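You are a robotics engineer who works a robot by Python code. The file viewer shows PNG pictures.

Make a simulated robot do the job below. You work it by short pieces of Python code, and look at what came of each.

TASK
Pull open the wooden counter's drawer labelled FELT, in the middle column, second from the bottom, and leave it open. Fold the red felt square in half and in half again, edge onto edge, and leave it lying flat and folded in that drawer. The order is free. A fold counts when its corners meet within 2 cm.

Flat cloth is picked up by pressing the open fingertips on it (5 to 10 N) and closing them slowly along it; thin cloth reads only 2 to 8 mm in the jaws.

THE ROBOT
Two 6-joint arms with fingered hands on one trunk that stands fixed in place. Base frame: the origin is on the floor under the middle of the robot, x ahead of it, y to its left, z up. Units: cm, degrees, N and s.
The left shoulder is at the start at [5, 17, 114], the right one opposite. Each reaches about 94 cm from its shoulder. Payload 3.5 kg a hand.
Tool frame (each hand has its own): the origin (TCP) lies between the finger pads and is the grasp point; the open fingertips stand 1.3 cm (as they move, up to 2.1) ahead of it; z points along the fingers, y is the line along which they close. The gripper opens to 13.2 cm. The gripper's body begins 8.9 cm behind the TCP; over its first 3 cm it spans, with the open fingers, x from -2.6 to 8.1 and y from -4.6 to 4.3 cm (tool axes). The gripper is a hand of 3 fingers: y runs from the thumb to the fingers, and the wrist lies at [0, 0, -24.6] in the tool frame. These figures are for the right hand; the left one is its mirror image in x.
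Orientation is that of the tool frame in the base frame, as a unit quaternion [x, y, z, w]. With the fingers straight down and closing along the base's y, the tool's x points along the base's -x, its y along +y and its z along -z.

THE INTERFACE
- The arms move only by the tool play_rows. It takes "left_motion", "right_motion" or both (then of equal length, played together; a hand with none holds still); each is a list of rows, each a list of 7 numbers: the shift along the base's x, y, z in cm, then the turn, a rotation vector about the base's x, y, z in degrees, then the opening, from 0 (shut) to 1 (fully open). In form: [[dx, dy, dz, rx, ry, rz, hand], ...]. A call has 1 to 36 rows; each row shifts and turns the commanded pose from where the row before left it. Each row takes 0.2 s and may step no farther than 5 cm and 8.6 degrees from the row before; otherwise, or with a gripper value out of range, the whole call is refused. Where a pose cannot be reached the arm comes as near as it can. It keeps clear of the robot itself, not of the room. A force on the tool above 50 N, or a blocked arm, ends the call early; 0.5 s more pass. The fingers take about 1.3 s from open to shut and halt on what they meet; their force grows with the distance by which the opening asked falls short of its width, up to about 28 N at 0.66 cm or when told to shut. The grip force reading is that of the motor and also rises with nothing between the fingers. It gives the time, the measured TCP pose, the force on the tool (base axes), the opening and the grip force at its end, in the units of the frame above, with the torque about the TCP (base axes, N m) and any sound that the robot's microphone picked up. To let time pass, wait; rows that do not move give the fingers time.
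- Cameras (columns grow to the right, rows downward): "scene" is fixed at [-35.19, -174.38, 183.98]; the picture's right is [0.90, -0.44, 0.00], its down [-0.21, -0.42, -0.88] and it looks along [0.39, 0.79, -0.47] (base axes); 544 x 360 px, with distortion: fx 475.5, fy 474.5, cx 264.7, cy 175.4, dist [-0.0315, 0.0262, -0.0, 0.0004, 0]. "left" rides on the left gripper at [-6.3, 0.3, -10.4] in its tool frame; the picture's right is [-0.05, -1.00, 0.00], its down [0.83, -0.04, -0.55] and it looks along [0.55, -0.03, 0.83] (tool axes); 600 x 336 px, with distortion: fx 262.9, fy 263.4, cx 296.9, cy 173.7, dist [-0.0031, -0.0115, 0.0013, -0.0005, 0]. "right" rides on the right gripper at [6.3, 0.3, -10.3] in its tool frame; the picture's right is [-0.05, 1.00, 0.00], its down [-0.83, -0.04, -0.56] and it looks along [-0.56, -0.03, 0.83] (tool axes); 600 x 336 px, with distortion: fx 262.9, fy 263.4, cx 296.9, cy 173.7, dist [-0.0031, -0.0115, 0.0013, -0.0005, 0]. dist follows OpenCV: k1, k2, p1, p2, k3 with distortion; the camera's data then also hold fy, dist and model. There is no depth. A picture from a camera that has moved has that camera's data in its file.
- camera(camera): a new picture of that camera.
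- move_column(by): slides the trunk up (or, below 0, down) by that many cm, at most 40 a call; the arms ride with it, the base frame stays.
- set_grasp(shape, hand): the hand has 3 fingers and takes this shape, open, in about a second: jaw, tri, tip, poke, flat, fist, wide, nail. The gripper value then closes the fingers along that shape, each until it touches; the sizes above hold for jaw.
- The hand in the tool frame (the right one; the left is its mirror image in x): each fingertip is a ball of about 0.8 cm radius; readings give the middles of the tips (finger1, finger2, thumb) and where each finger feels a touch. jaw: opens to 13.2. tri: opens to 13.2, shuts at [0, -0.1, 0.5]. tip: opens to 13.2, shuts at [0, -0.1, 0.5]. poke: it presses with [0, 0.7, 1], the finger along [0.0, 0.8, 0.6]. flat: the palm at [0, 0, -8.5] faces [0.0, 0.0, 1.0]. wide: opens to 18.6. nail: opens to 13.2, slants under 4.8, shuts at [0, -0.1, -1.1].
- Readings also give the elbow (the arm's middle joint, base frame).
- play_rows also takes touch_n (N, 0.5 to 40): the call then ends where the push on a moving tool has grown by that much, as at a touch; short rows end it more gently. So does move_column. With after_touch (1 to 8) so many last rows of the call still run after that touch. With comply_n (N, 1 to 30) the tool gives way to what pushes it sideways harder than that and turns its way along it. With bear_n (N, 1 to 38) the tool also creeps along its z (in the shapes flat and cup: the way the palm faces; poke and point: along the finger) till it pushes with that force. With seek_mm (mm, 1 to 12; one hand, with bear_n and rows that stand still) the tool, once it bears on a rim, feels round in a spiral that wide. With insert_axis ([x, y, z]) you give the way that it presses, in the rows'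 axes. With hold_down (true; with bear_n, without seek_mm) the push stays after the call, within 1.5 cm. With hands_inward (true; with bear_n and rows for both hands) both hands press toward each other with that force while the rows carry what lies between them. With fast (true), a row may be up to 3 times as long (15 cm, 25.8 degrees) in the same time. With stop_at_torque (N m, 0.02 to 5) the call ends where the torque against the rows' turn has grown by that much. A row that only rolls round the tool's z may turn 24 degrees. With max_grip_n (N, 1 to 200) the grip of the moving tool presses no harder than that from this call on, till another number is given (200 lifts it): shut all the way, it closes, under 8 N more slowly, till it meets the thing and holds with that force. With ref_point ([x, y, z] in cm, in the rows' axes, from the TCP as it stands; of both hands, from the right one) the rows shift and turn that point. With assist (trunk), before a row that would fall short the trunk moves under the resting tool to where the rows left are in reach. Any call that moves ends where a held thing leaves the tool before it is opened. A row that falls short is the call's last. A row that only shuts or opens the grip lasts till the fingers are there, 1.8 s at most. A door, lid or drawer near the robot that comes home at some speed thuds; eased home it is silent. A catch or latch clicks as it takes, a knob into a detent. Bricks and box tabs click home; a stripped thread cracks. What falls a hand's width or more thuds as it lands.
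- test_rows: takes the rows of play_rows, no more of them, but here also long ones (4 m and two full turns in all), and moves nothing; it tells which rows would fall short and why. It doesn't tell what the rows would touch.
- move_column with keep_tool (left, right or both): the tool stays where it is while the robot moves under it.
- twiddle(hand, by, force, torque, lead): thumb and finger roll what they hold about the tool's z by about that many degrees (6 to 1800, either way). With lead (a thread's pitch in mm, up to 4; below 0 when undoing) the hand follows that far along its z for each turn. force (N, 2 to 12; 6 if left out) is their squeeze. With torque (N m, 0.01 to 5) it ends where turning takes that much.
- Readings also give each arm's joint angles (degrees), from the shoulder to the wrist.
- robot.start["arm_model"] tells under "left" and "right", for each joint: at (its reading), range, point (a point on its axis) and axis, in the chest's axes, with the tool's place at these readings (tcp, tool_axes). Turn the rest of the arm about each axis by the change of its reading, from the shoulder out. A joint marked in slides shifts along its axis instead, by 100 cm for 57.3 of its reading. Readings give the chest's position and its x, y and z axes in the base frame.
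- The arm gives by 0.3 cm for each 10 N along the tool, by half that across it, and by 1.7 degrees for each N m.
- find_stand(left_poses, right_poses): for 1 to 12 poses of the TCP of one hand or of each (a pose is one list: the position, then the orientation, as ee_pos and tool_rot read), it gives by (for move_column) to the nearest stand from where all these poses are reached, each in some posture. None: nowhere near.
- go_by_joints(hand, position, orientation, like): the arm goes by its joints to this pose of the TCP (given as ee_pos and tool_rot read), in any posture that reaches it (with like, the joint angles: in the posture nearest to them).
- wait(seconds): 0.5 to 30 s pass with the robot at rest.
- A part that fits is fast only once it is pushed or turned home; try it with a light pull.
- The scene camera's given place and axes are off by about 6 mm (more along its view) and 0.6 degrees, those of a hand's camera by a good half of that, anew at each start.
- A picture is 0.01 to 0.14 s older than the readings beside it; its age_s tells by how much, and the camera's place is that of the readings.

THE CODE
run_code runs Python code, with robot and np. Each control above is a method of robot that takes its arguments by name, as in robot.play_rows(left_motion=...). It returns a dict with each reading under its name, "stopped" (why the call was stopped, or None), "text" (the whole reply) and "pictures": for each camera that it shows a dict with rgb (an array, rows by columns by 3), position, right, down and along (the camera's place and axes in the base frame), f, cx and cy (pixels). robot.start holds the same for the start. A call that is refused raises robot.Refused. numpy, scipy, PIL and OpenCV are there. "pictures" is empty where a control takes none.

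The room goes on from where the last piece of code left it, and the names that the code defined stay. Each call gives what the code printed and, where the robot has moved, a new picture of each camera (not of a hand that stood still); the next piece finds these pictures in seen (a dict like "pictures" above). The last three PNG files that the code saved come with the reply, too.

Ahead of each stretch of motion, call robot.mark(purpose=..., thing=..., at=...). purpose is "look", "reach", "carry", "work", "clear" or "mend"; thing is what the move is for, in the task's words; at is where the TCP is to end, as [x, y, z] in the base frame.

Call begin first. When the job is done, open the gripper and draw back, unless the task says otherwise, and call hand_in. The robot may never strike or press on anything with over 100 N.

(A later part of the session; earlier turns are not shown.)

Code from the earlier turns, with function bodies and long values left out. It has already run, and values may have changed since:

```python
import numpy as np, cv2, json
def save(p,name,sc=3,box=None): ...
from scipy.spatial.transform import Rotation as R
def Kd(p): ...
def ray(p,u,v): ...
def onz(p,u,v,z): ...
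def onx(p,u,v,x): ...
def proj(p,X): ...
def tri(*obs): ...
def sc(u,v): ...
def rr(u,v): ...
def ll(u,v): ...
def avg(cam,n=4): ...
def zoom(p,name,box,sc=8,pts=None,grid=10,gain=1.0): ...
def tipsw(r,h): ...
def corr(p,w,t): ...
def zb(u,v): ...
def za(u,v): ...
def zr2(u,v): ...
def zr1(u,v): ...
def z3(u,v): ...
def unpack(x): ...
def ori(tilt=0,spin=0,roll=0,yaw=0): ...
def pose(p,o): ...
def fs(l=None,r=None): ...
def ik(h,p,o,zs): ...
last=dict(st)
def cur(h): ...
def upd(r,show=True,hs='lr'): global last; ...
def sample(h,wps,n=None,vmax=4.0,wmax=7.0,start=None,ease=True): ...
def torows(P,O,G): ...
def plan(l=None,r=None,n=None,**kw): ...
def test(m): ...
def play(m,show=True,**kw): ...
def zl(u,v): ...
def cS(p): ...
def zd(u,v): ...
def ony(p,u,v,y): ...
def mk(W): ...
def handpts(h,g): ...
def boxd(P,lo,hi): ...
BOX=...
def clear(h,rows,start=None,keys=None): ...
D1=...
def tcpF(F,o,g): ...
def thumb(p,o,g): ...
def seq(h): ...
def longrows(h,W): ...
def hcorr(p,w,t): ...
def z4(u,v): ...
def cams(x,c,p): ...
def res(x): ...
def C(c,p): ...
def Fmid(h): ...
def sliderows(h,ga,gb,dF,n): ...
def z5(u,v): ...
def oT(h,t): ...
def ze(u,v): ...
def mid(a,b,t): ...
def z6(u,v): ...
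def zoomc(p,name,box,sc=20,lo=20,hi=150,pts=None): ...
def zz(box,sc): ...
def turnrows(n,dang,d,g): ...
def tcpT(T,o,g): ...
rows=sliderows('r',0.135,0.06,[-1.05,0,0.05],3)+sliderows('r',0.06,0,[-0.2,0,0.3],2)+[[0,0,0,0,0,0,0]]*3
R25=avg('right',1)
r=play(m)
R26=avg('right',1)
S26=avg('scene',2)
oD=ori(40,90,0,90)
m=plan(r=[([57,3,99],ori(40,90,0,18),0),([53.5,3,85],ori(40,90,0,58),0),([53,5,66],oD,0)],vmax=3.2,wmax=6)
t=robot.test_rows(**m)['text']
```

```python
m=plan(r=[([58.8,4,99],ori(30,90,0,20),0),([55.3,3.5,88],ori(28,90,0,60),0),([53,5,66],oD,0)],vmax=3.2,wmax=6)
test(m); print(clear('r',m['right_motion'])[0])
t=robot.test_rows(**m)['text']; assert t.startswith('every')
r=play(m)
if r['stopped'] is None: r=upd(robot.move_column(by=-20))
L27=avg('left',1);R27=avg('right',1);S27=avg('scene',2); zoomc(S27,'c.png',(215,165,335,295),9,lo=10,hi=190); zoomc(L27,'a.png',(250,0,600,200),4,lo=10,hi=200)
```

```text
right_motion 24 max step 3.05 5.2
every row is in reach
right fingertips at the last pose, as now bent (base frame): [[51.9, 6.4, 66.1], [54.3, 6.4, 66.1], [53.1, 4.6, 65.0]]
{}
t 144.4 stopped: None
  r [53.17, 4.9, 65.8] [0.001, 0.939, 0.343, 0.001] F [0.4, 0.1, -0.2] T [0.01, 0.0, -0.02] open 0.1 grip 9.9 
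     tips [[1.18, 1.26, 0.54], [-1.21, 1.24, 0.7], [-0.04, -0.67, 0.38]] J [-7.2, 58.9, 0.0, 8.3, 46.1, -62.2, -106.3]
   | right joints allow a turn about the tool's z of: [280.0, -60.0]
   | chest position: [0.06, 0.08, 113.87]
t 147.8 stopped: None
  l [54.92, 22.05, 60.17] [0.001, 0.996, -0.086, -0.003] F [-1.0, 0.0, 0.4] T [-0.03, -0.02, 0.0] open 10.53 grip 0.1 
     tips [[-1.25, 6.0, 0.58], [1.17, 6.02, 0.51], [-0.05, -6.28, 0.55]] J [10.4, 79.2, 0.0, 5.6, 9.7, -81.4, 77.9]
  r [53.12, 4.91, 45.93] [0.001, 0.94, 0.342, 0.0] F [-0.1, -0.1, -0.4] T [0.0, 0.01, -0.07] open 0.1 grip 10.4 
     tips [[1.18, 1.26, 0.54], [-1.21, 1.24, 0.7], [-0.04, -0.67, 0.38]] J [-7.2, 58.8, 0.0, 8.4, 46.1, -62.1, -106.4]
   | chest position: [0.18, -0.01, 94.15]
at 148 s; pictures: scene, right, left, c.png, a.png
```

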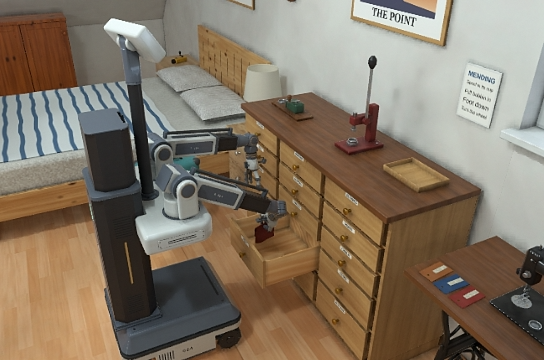

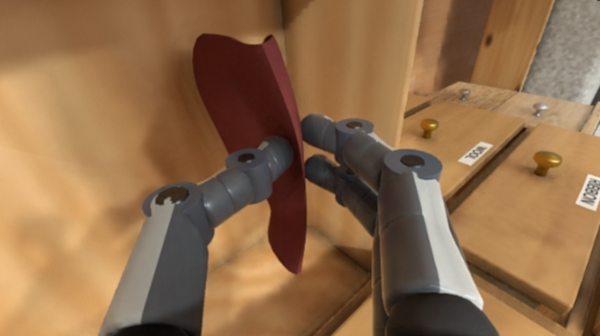

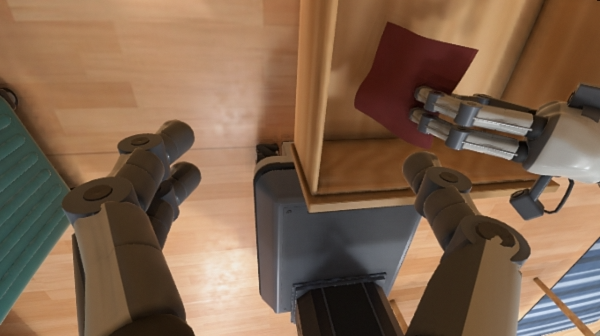

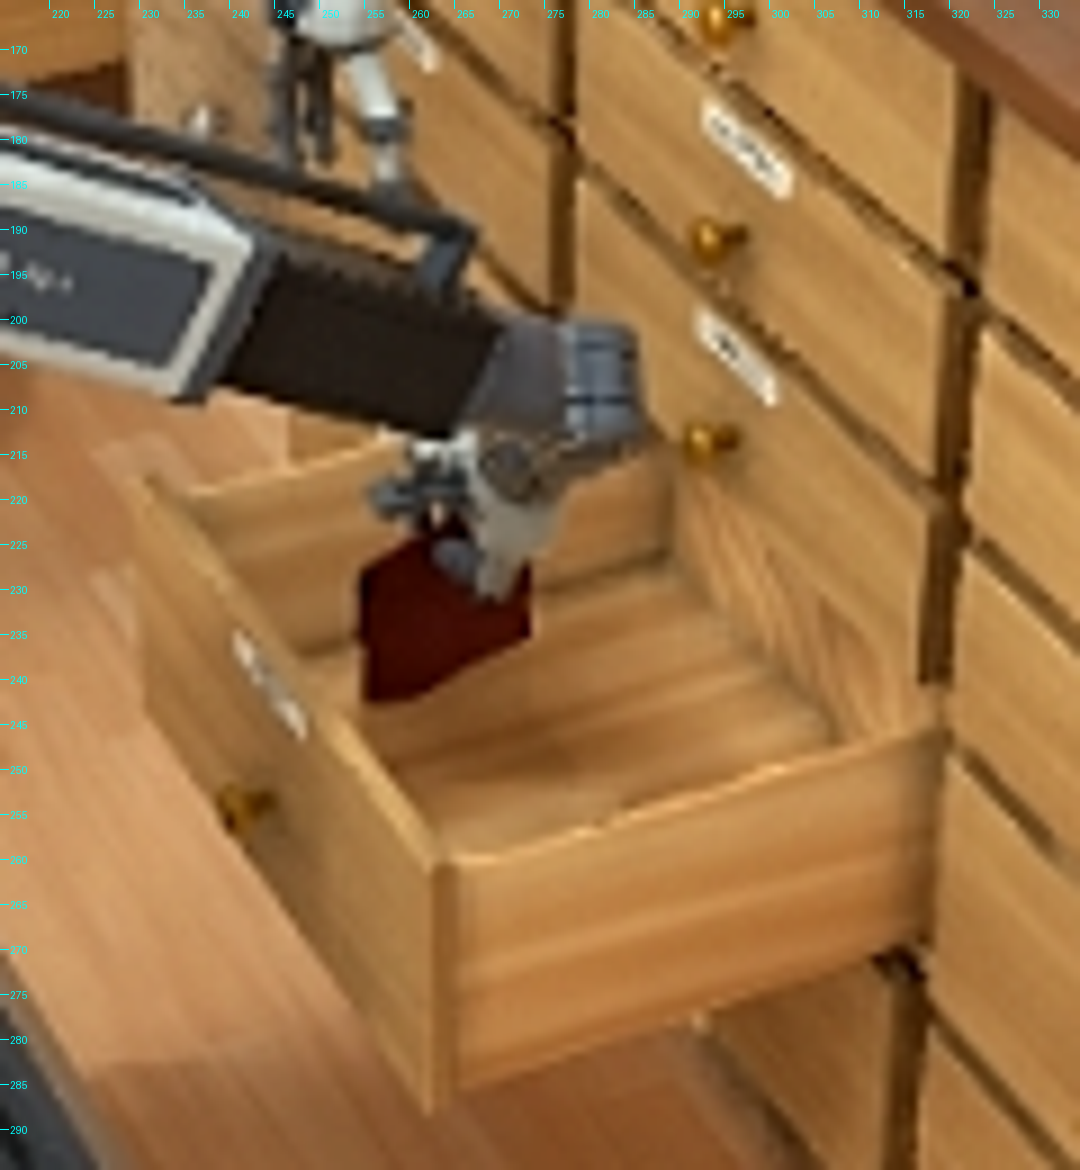

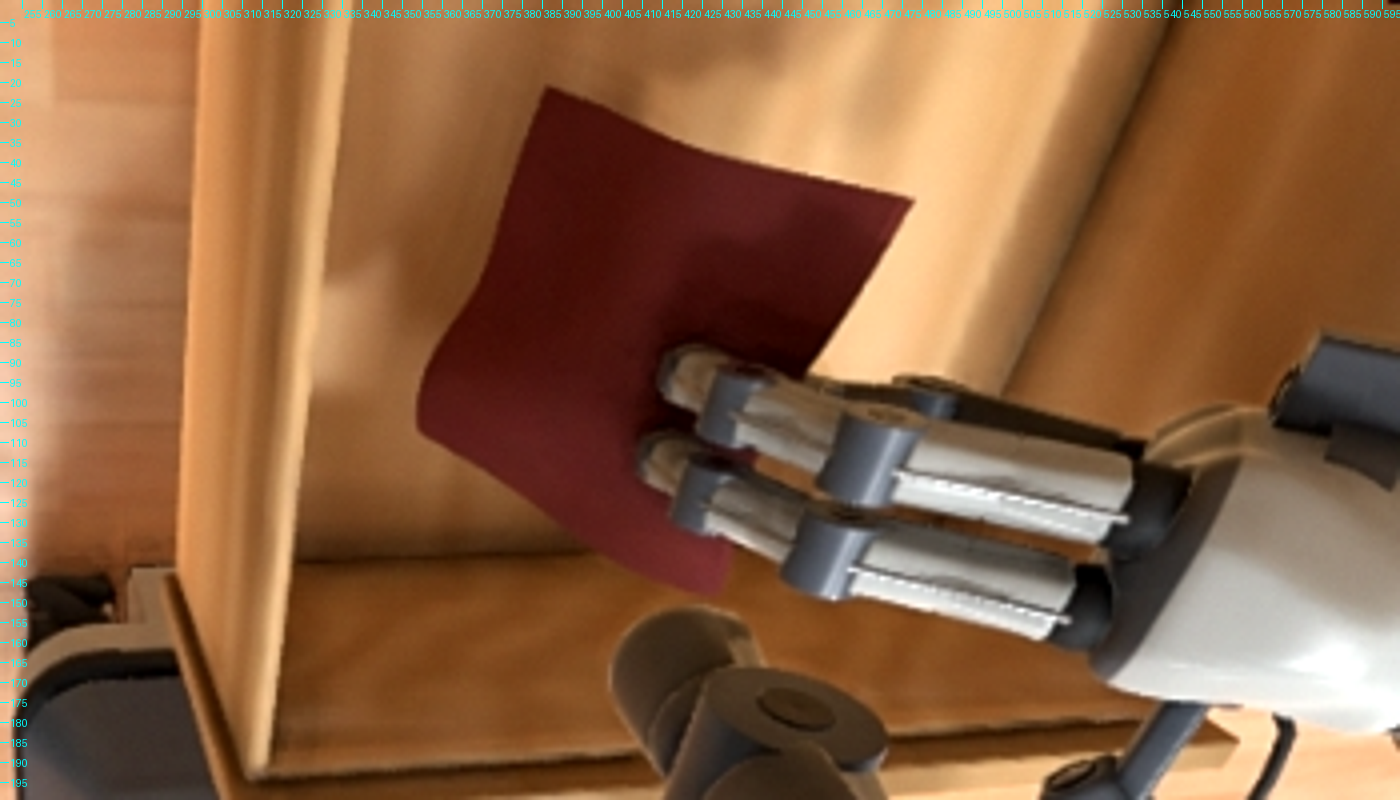

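```python
cl,cr,cs=C('l',L27),C('r',R27),C('s',S27); b=zz((250,0),4); s_=zz((215,165),9)
print('front wall top inner',[onz(cl,*b(*q),45.3).round(1) for q in [(275,765),(600,748),(1100,720)]])
for z in (30,30.8,31.6):
    print(z,'floor front',onz(cl,*b(400,558),z).round(1),'floor right',onz(cl,*b(1100,175),z).round(1),'| D1 front',onz(C('r',D1),345/2,200/2,z).round(1),'D1 right',onz(C('r',D1),560/2,295/2,z).round(1),'| S left',onz(cs,*s_(600,570),z).round(1))
print('left wall top',[onz(cl,*b(*q),45.3).round(1) for q in [(345,20),(295,560)]])
print('lowest',tri((cr,201,36),(cs,*s_(370,702))),tri((cr,193,65),(cs,*s_(370,702))))
print('outer corner',tri((cl,*b(548,87)),(cs,*s_(531,620))))
print('crease2 free end',tri((cl,*b(914,200)),(cr,297,274)))
print('crease2 near end',tri((cl,*b(718,595)),(cr,270,35)))
print('top crease1 end',[onz(cl,*b(418,428),z).round(1) for z in (37,38,39)])
zoomc(R27,'a.png',(170,0,400,300),4,lo=5,hi=150)
```

```text
front wall top inner [array([41.6, 16.3, 45.3]), array([41.4,  5. , 45.3]), array([ 41.1, -15.5,  45.3])]
30 floor front [40.8  6.7 30. ] floor right [ 57.7 -21.2  30. ] | D1 front [ 41.6 -11.7  30. ] D1 right [ 60.3 -21.1  30. ] | S left [70.2 18.1 30. ]
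30.8 floor front [41.3  7.1 30.8] floor right [ 57.8 -20.4  30.8] | D1 front [ 41.7 -11.4  30.8] D1 right [ 60.1 -20.7  30.8] | S left [69.6 17.1 30.8]
31.6 floor front [41.7  7.4 31.6] floor right [ 57.8 -19.5  31.6] | D1 front [ 41.9 -11.2  31.6] D1 right [ 60.  -20.3  31.6] | S left [69.1 16.1 31.6]
left wall top [array([61.5, 16.7, 45.3]), array([48.8, 16.4, 45.3])]
lowest (array([48.68,  6.29, 34.72]), [0.12, 0.12]) (array([49.44,  5.54, 35.  ]), [0.89, 0.89])
outer corner (array([59.87,  7.39, 36.34]), [0.1, 0.1])
crease2 free end (array([58.77,  3.43, 47.8 ]), [0.03, 0.03])
crease2 near end (array([47.81,  3.91, 46.71]), [0.11, 0.11])
top crease1 end [array([49.5,  9.9, 37. ]), array([49.9, 10.3, 38. ]), array([50.2, 10.8, 39. ])]
at 148 s; pictures: a.png
```

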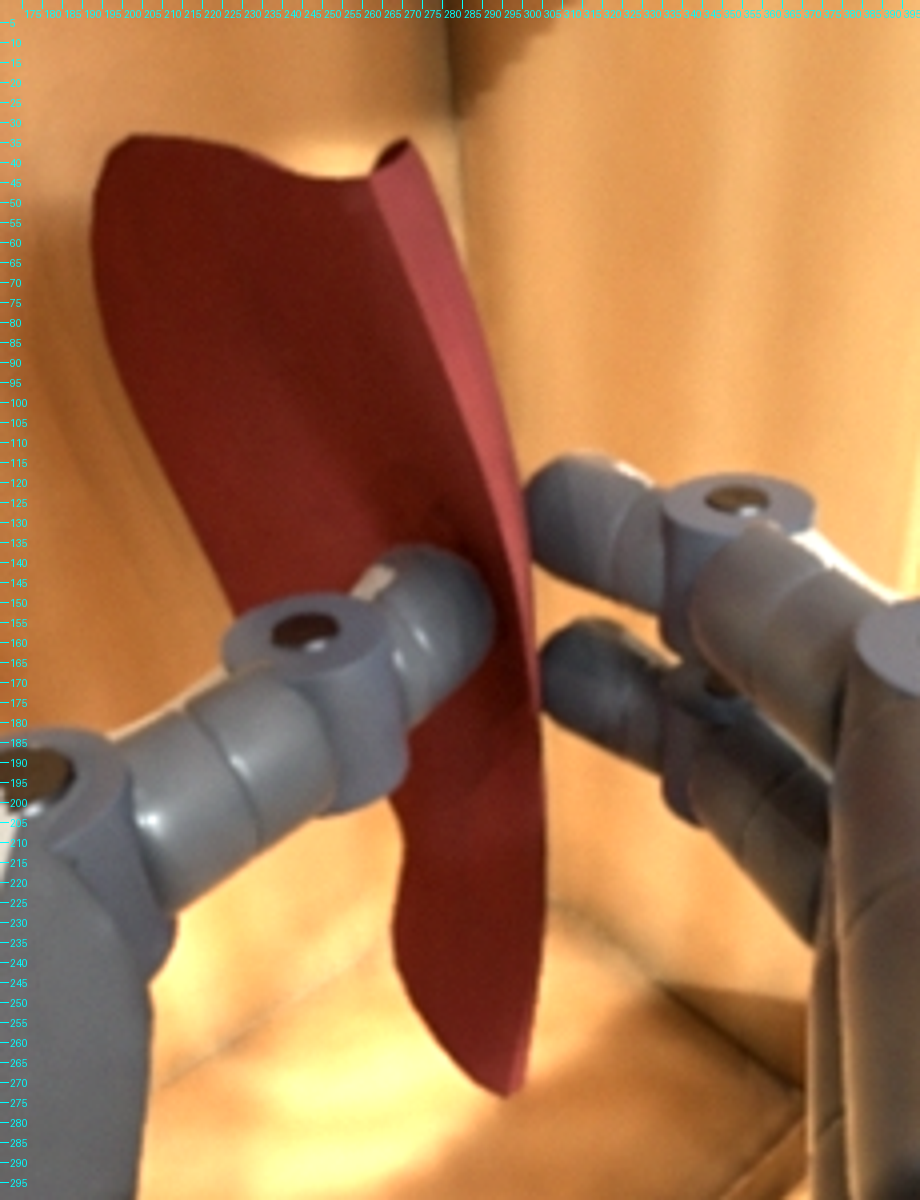

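```python
BOX['dfloor']=([40,-22,29.5],[80,17,31.0]); BOX['dright']=([40,-22,30],[68,-20.4,45.5]); BOX['dfront']=([38.8,-22.6,29],[41.5,18,47.4]); BOX['dleft']=([40,16.3,30],[68,17.4,45.5])
X=53.6
W=[([X,8.6,43.4],oD,0),([X,8.2,42.4],oD,0),([X,6.2,41.6],oD,0),([X,3.7,40.5],oD,0),([X,1.2,38.7],oD,0),([X,-0.8,36.3],oD,0),([X,-1.8,34.4],ori(38,90,0,90),0)]
m=plan(r=W,vmax=1.2); test(m); print(clear('r',m['right_motion'])[0])
assert robot.test_rows(**m)['text'].startswith('every')
robot.mark(purpose="carry",thing="folded red felt square",at=[X,-1.8,34.4])
r=play(m)
L28=avg('left',2);R28=avg('right',1);S28=avg('scene',2); zoomc(S28,'c.png',(235,205,315,275),14,lo=10,hi=190); zoomc(L28,'a.png',(300,0,500,160),7,lo=5,hi=170); zoomc(R28,'b.png',(170,0,490,300),4,lo=5,hi=170)
```

```text
right_motion 21 max step 1.12 0.73
every row is in reach
right fingertips at the last pose, as now bent (base frame): [[52.4, -0.4, 34.6], [54.8, -0.3, 34.6], [53.6, -2.1, 33.6]]
{'dfront': (3.8, 12), 'dright': (3.8, 20), 'dfloor': (1.7, 20)}
t 152.8 stopped: None
  r [53.51, -1.73, 34.49] [-0.001, 0.946, 0.325, 0.001] F [0.5, -1.2, 1.9] T [0.01, 0.02, -0.05] open 0.06 grip 10.0 
     tips [[1.18, 1.26, 0.54], [-1.21, 1.24, 0.7], [-0.04, -0.67, 0.38]] J [0.0, 50.3, 0.0, 12.1, 45.5, -59.7, -117.4]
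   | right joints allow a turn about the tool's z of: [290.0, -50.0]
   | chest position: [0.17, -0.02, 94.14]
at 153 s; pictures: scene, right, c.png, a.png, b.png
```

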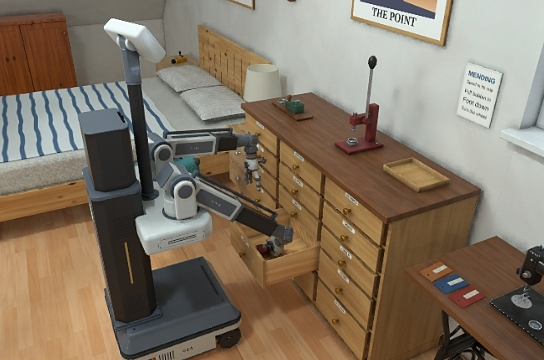

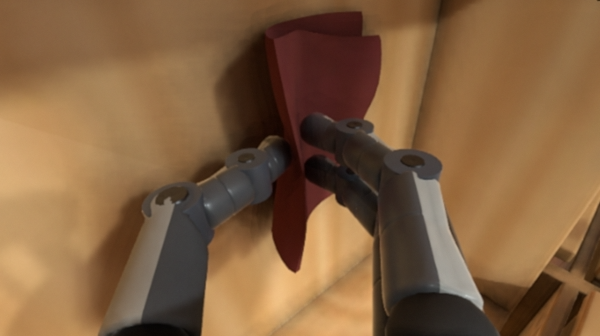

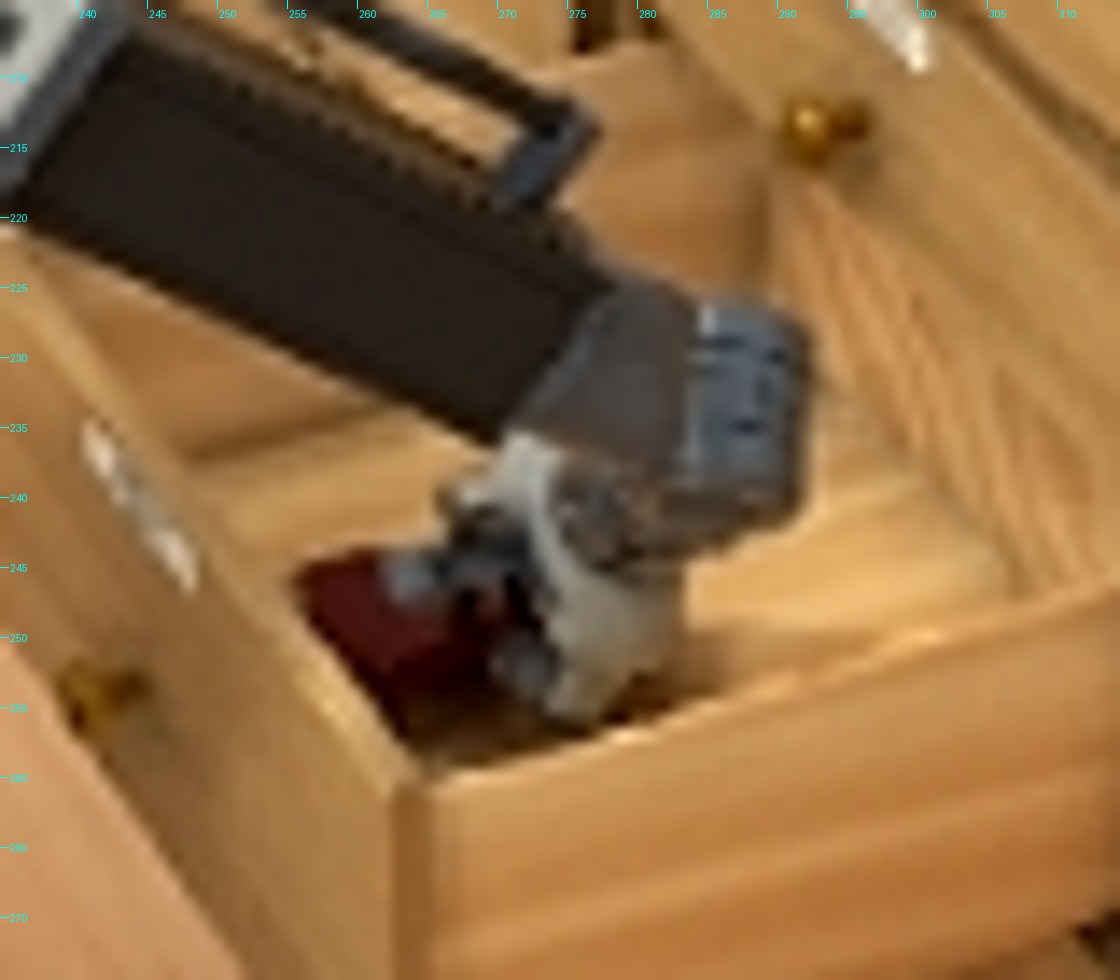

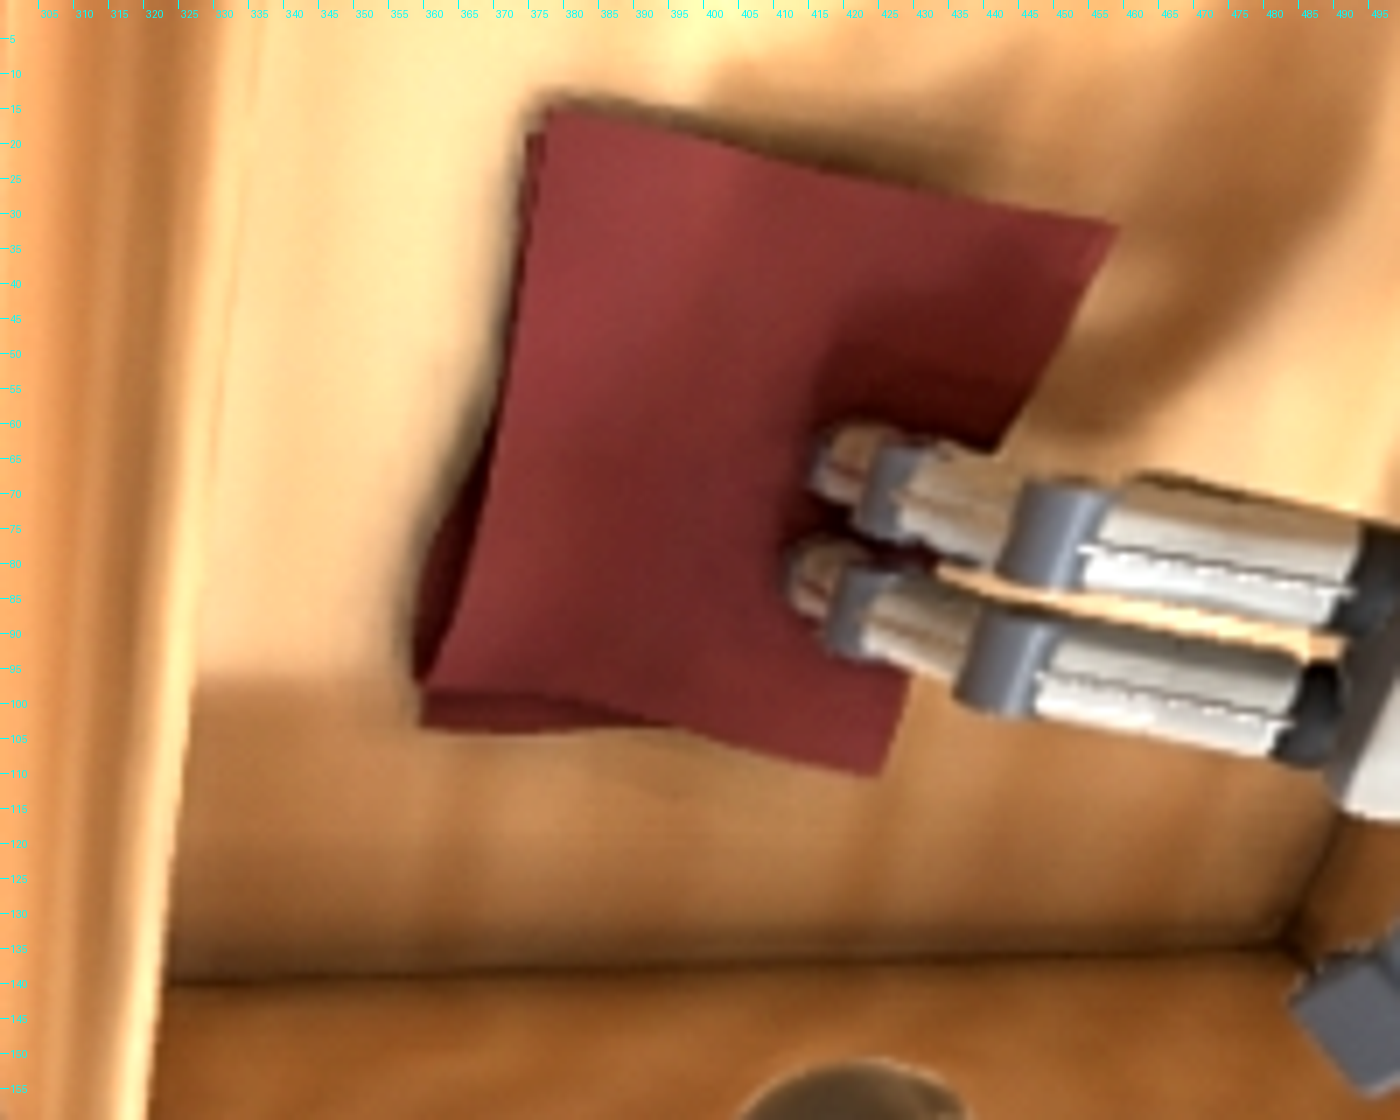

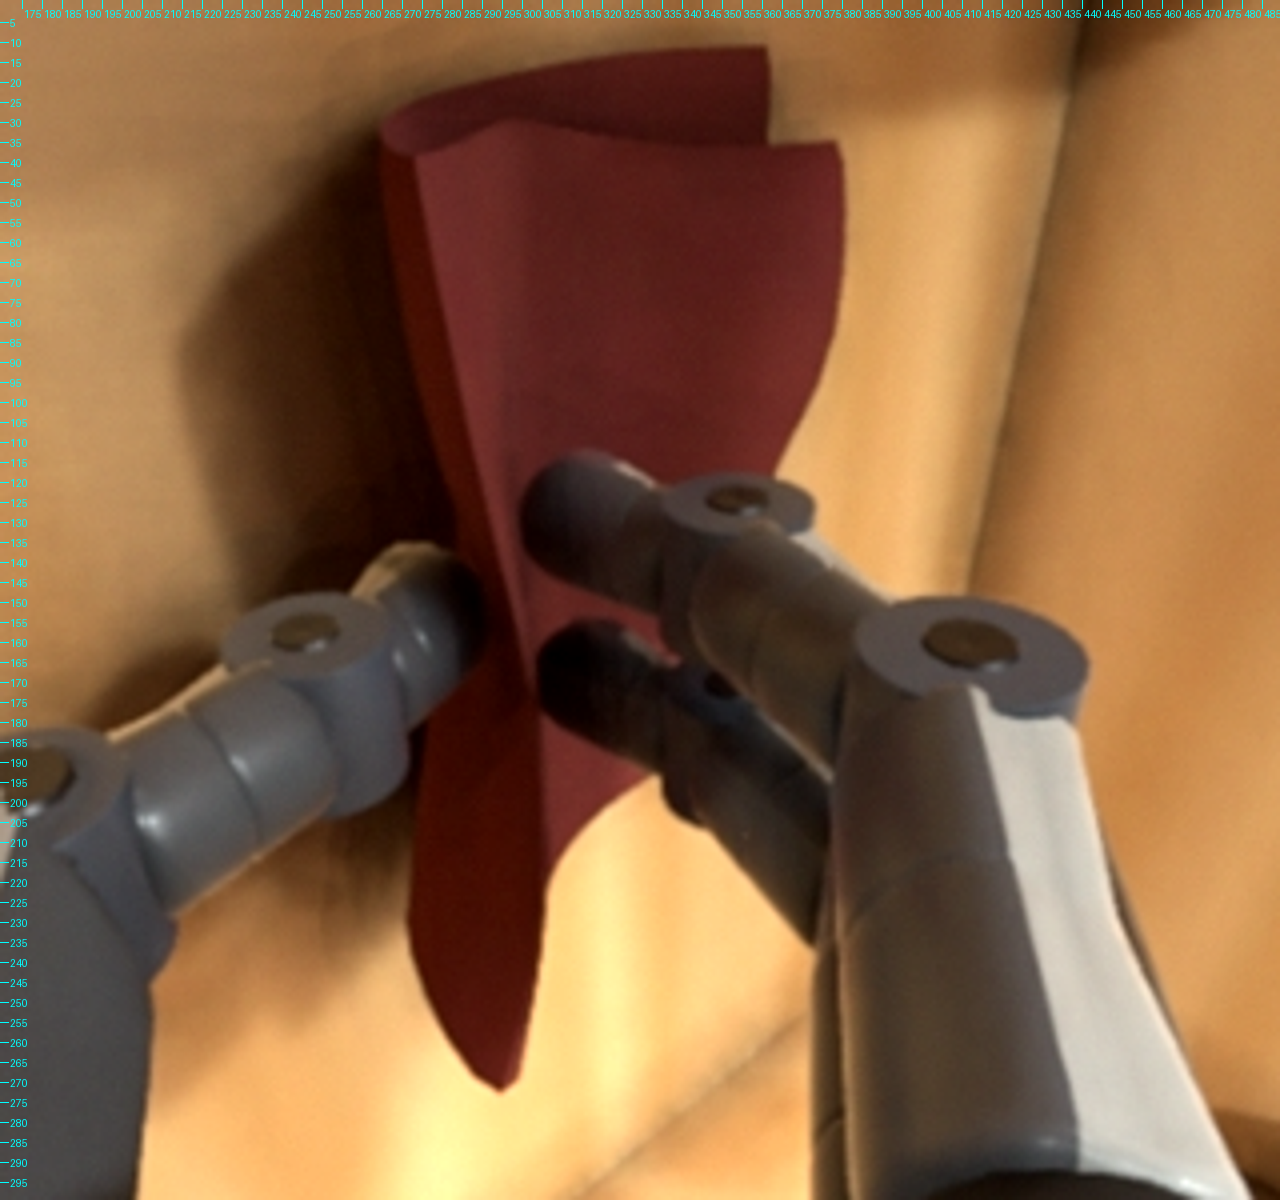

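```python
p0,o0=cur('r'); F0=Fmid('r'); print(F0)
steps=[(0.1,33,-0.5,34.6),(0.15,27,-0.6,34.25),(0.2,21,-0.7,33.9),(0.26,15,-0.8,33.55),(0.33,10,-0.9,33.3),(0.4,6,-0.9,33.1)]
Os=[o0]+[ori(t_,90,0,90) for _,t_,_,_ in steps]; Gs=[0]+[s[0] for s in steps]
Ps=np.array([p0]+[tcpF([53.5,s[2],s[3]],o,s[0]) for s,o in zip(steps,Os[1:])])
m={'right_motion':torows(Ps,R.concatenate(Os),Gs)}
test(m); print(clear('r',m['right_motion'])[1]['dfloor'])
robot.mark(purpose="clear",thing="folded red felt square",at=[float(a) for a in Ps[-1]])
r=play(m); print(tipsw(last,'right').round(2))
L29=avg('left',2);R29=avg('right',1); zoomc(L29,'a.png',(300,0,500,160),7,lo=5,hi=170); zoomc(R29,'b.png',(170,0,550,300),4,lo=5,hi=170)
```

```text
[53.52259379 -0.36287073 34.76914863]
right_motion 6 max step 0.57 6.0
every row is in reach
right fingertips at the last pose, as now bent (base frame): [[52.4, -3.1, 32.6], [54.8, -3.0, 32.5], [53.6, -5.1, 32.6]]
[1.2, 0.8, 0.5, 0.4, 0.4, 0.5]
t 154.5 stopped: None
  r [53.44, -4.36, 33.06] [-0.002, 0.999, 0.053, 0.0] F [-0.9, -0.1, 0.6] T [0.01, 0.0, 0.0] open 5.09 grip 0.0 
     tips [[1.19, 3.45, 0.58], [-1.21, 3.4, 0.58], [0.08, -3.47, 0.39]] J [-11.6, 53.6, 0.0, 11.2, 7.5, -52.5, -83.2]
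   | right joints allow a turn about the tool's z of: [250.0, -90.0]
   | chest position: [0.17, -0.01, 94.14]
[[52.24 -0.87 32.85]
 [54.64 -0.91 32.84]
 [53.37 -7.77 32.31]]
at 155 s; pictures: scene, right, a.png, b.png
```

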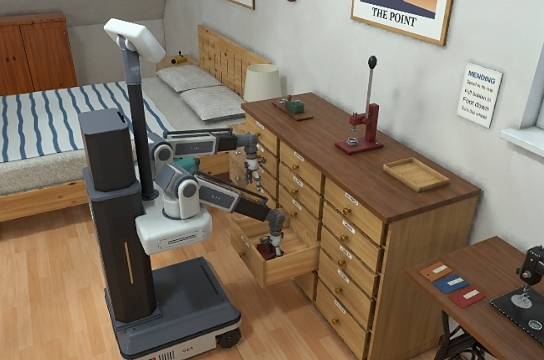

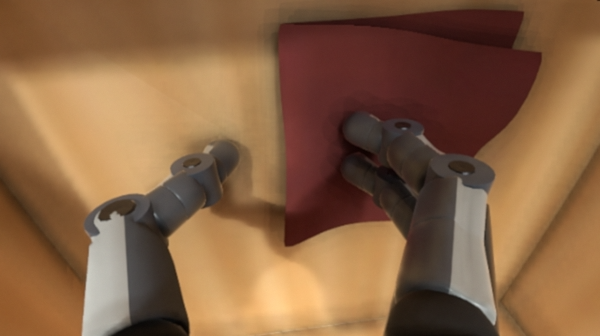

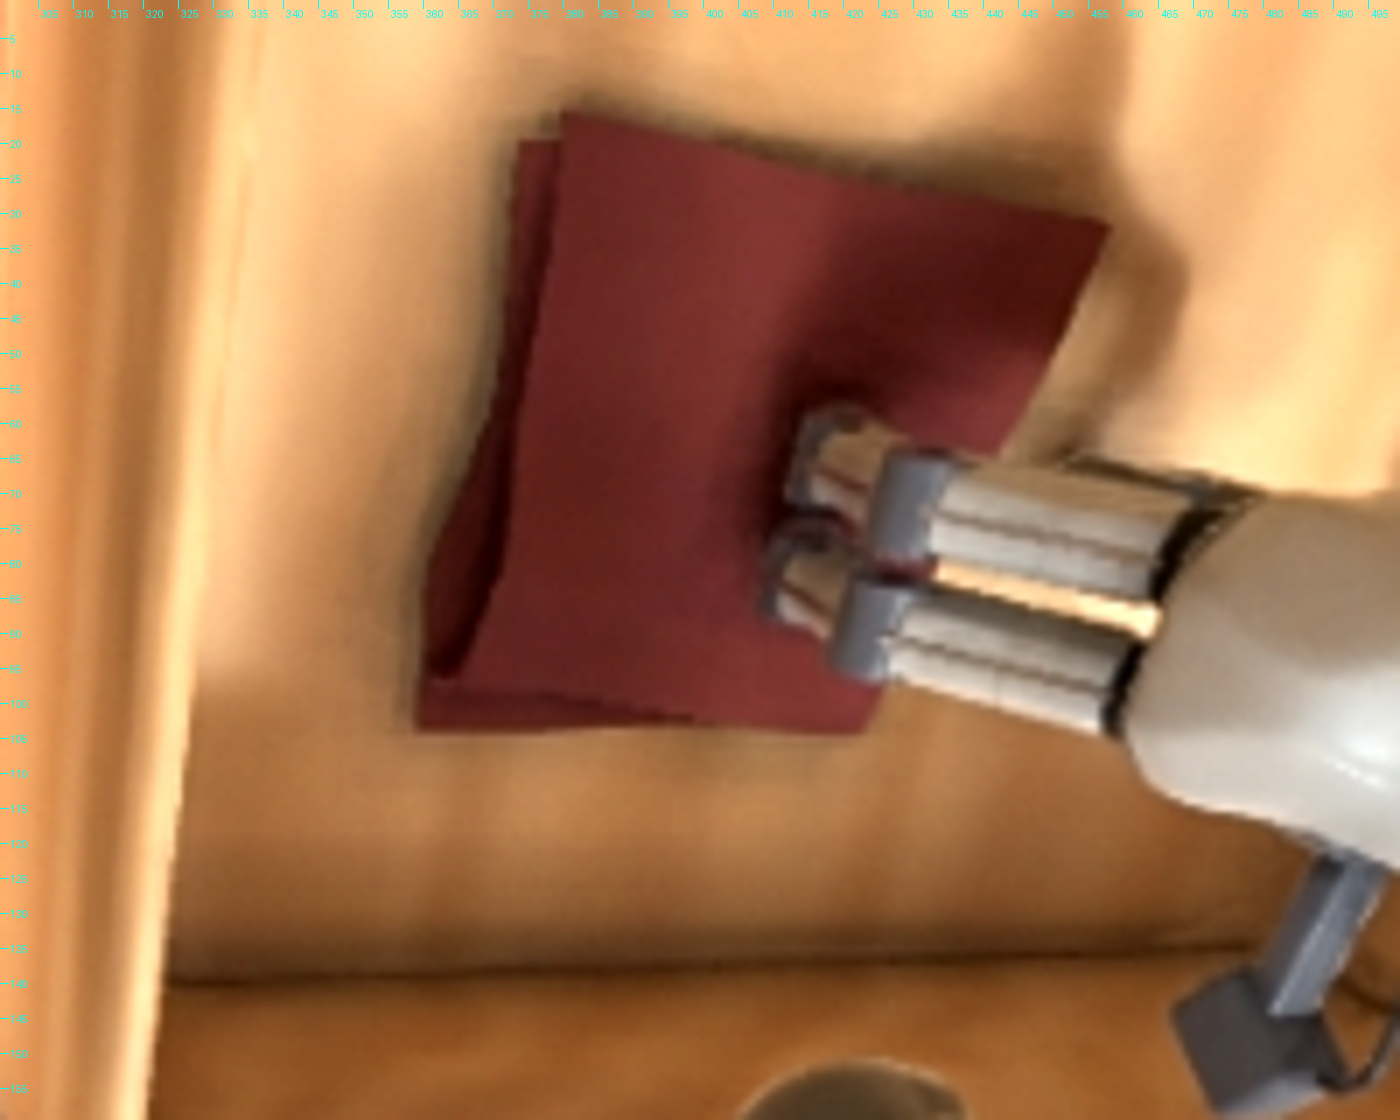

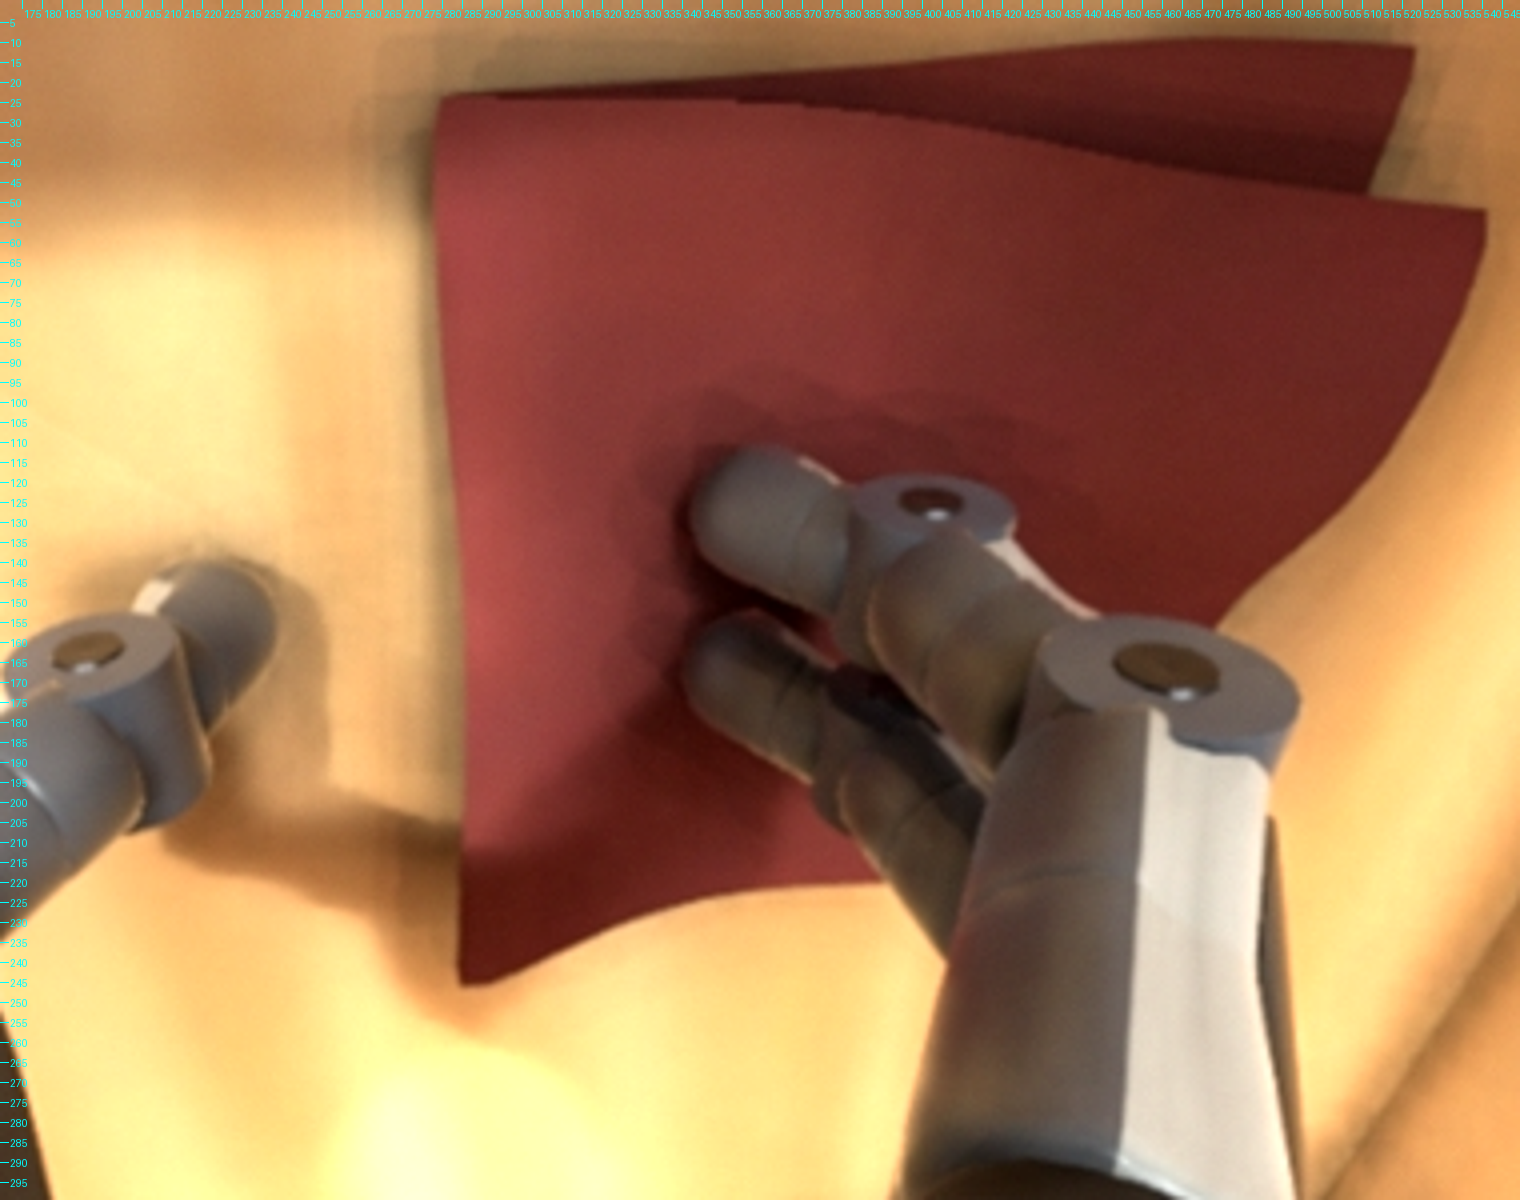

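```python
robot.mark(purpose="clear",thing="folded red felt square",at=[52.5,2,43])
p0,o0=cur('r')
m=plan(r=[(p0+[0,0.3,3.5],o0,0.45),([52.5,2,43],ori(4,90,0,90),0.85)],vmax=2.0)
test(m); print(clear('r',m['right_motion'])[0])
r=play(m)
L30=avg('left',4);R30=avg('right',4);S30=avg('scene',4); zoomc(L30,'a.png',(340,0,480,125),10,lo=5,hi=170); zoomc(R30,'b.png',(190,0,450,200),6,lo=5,hi=170); zoomc(S30,'c.png',(245,225,300,270),20,lo=10,hi=190)
```

```text
right_motion 9 max step 1.78 0.38
every row is in reach
right fingertips at the last pose, as now bent (base frame): [[51.4, 5.4, 42.7], [53.8, 5.4, 42.7], [52.6, -1.5, 42.4]]
{'dfront': (3.6, 0), 'dfloor': (1.1, 0)}
t 156.9 stopped: None
  r [52.72, 1.93, 42.99] [0.003, 0.999, 0.033, 0.002] F [0.1, -0.2, -0.6] T [0.01, -0.01, 0.01] open 10.94 grip 0.1 
     tips [[1.19, 6.39, 0.5], [-1.23, 6.35, 0.49], [0.03, -6.46, 0.36]] J [-19.8, 62.4, 0.0, 8.6, 4.2, -60.9, -71.9]
   | right joints allow a turn about the tool's z of: [240.0, -100.0]
   | chest position: [0.17, 0.0, 94.14]
at 157 s; pictures: scene, right, a.png, b.png, c.png
```

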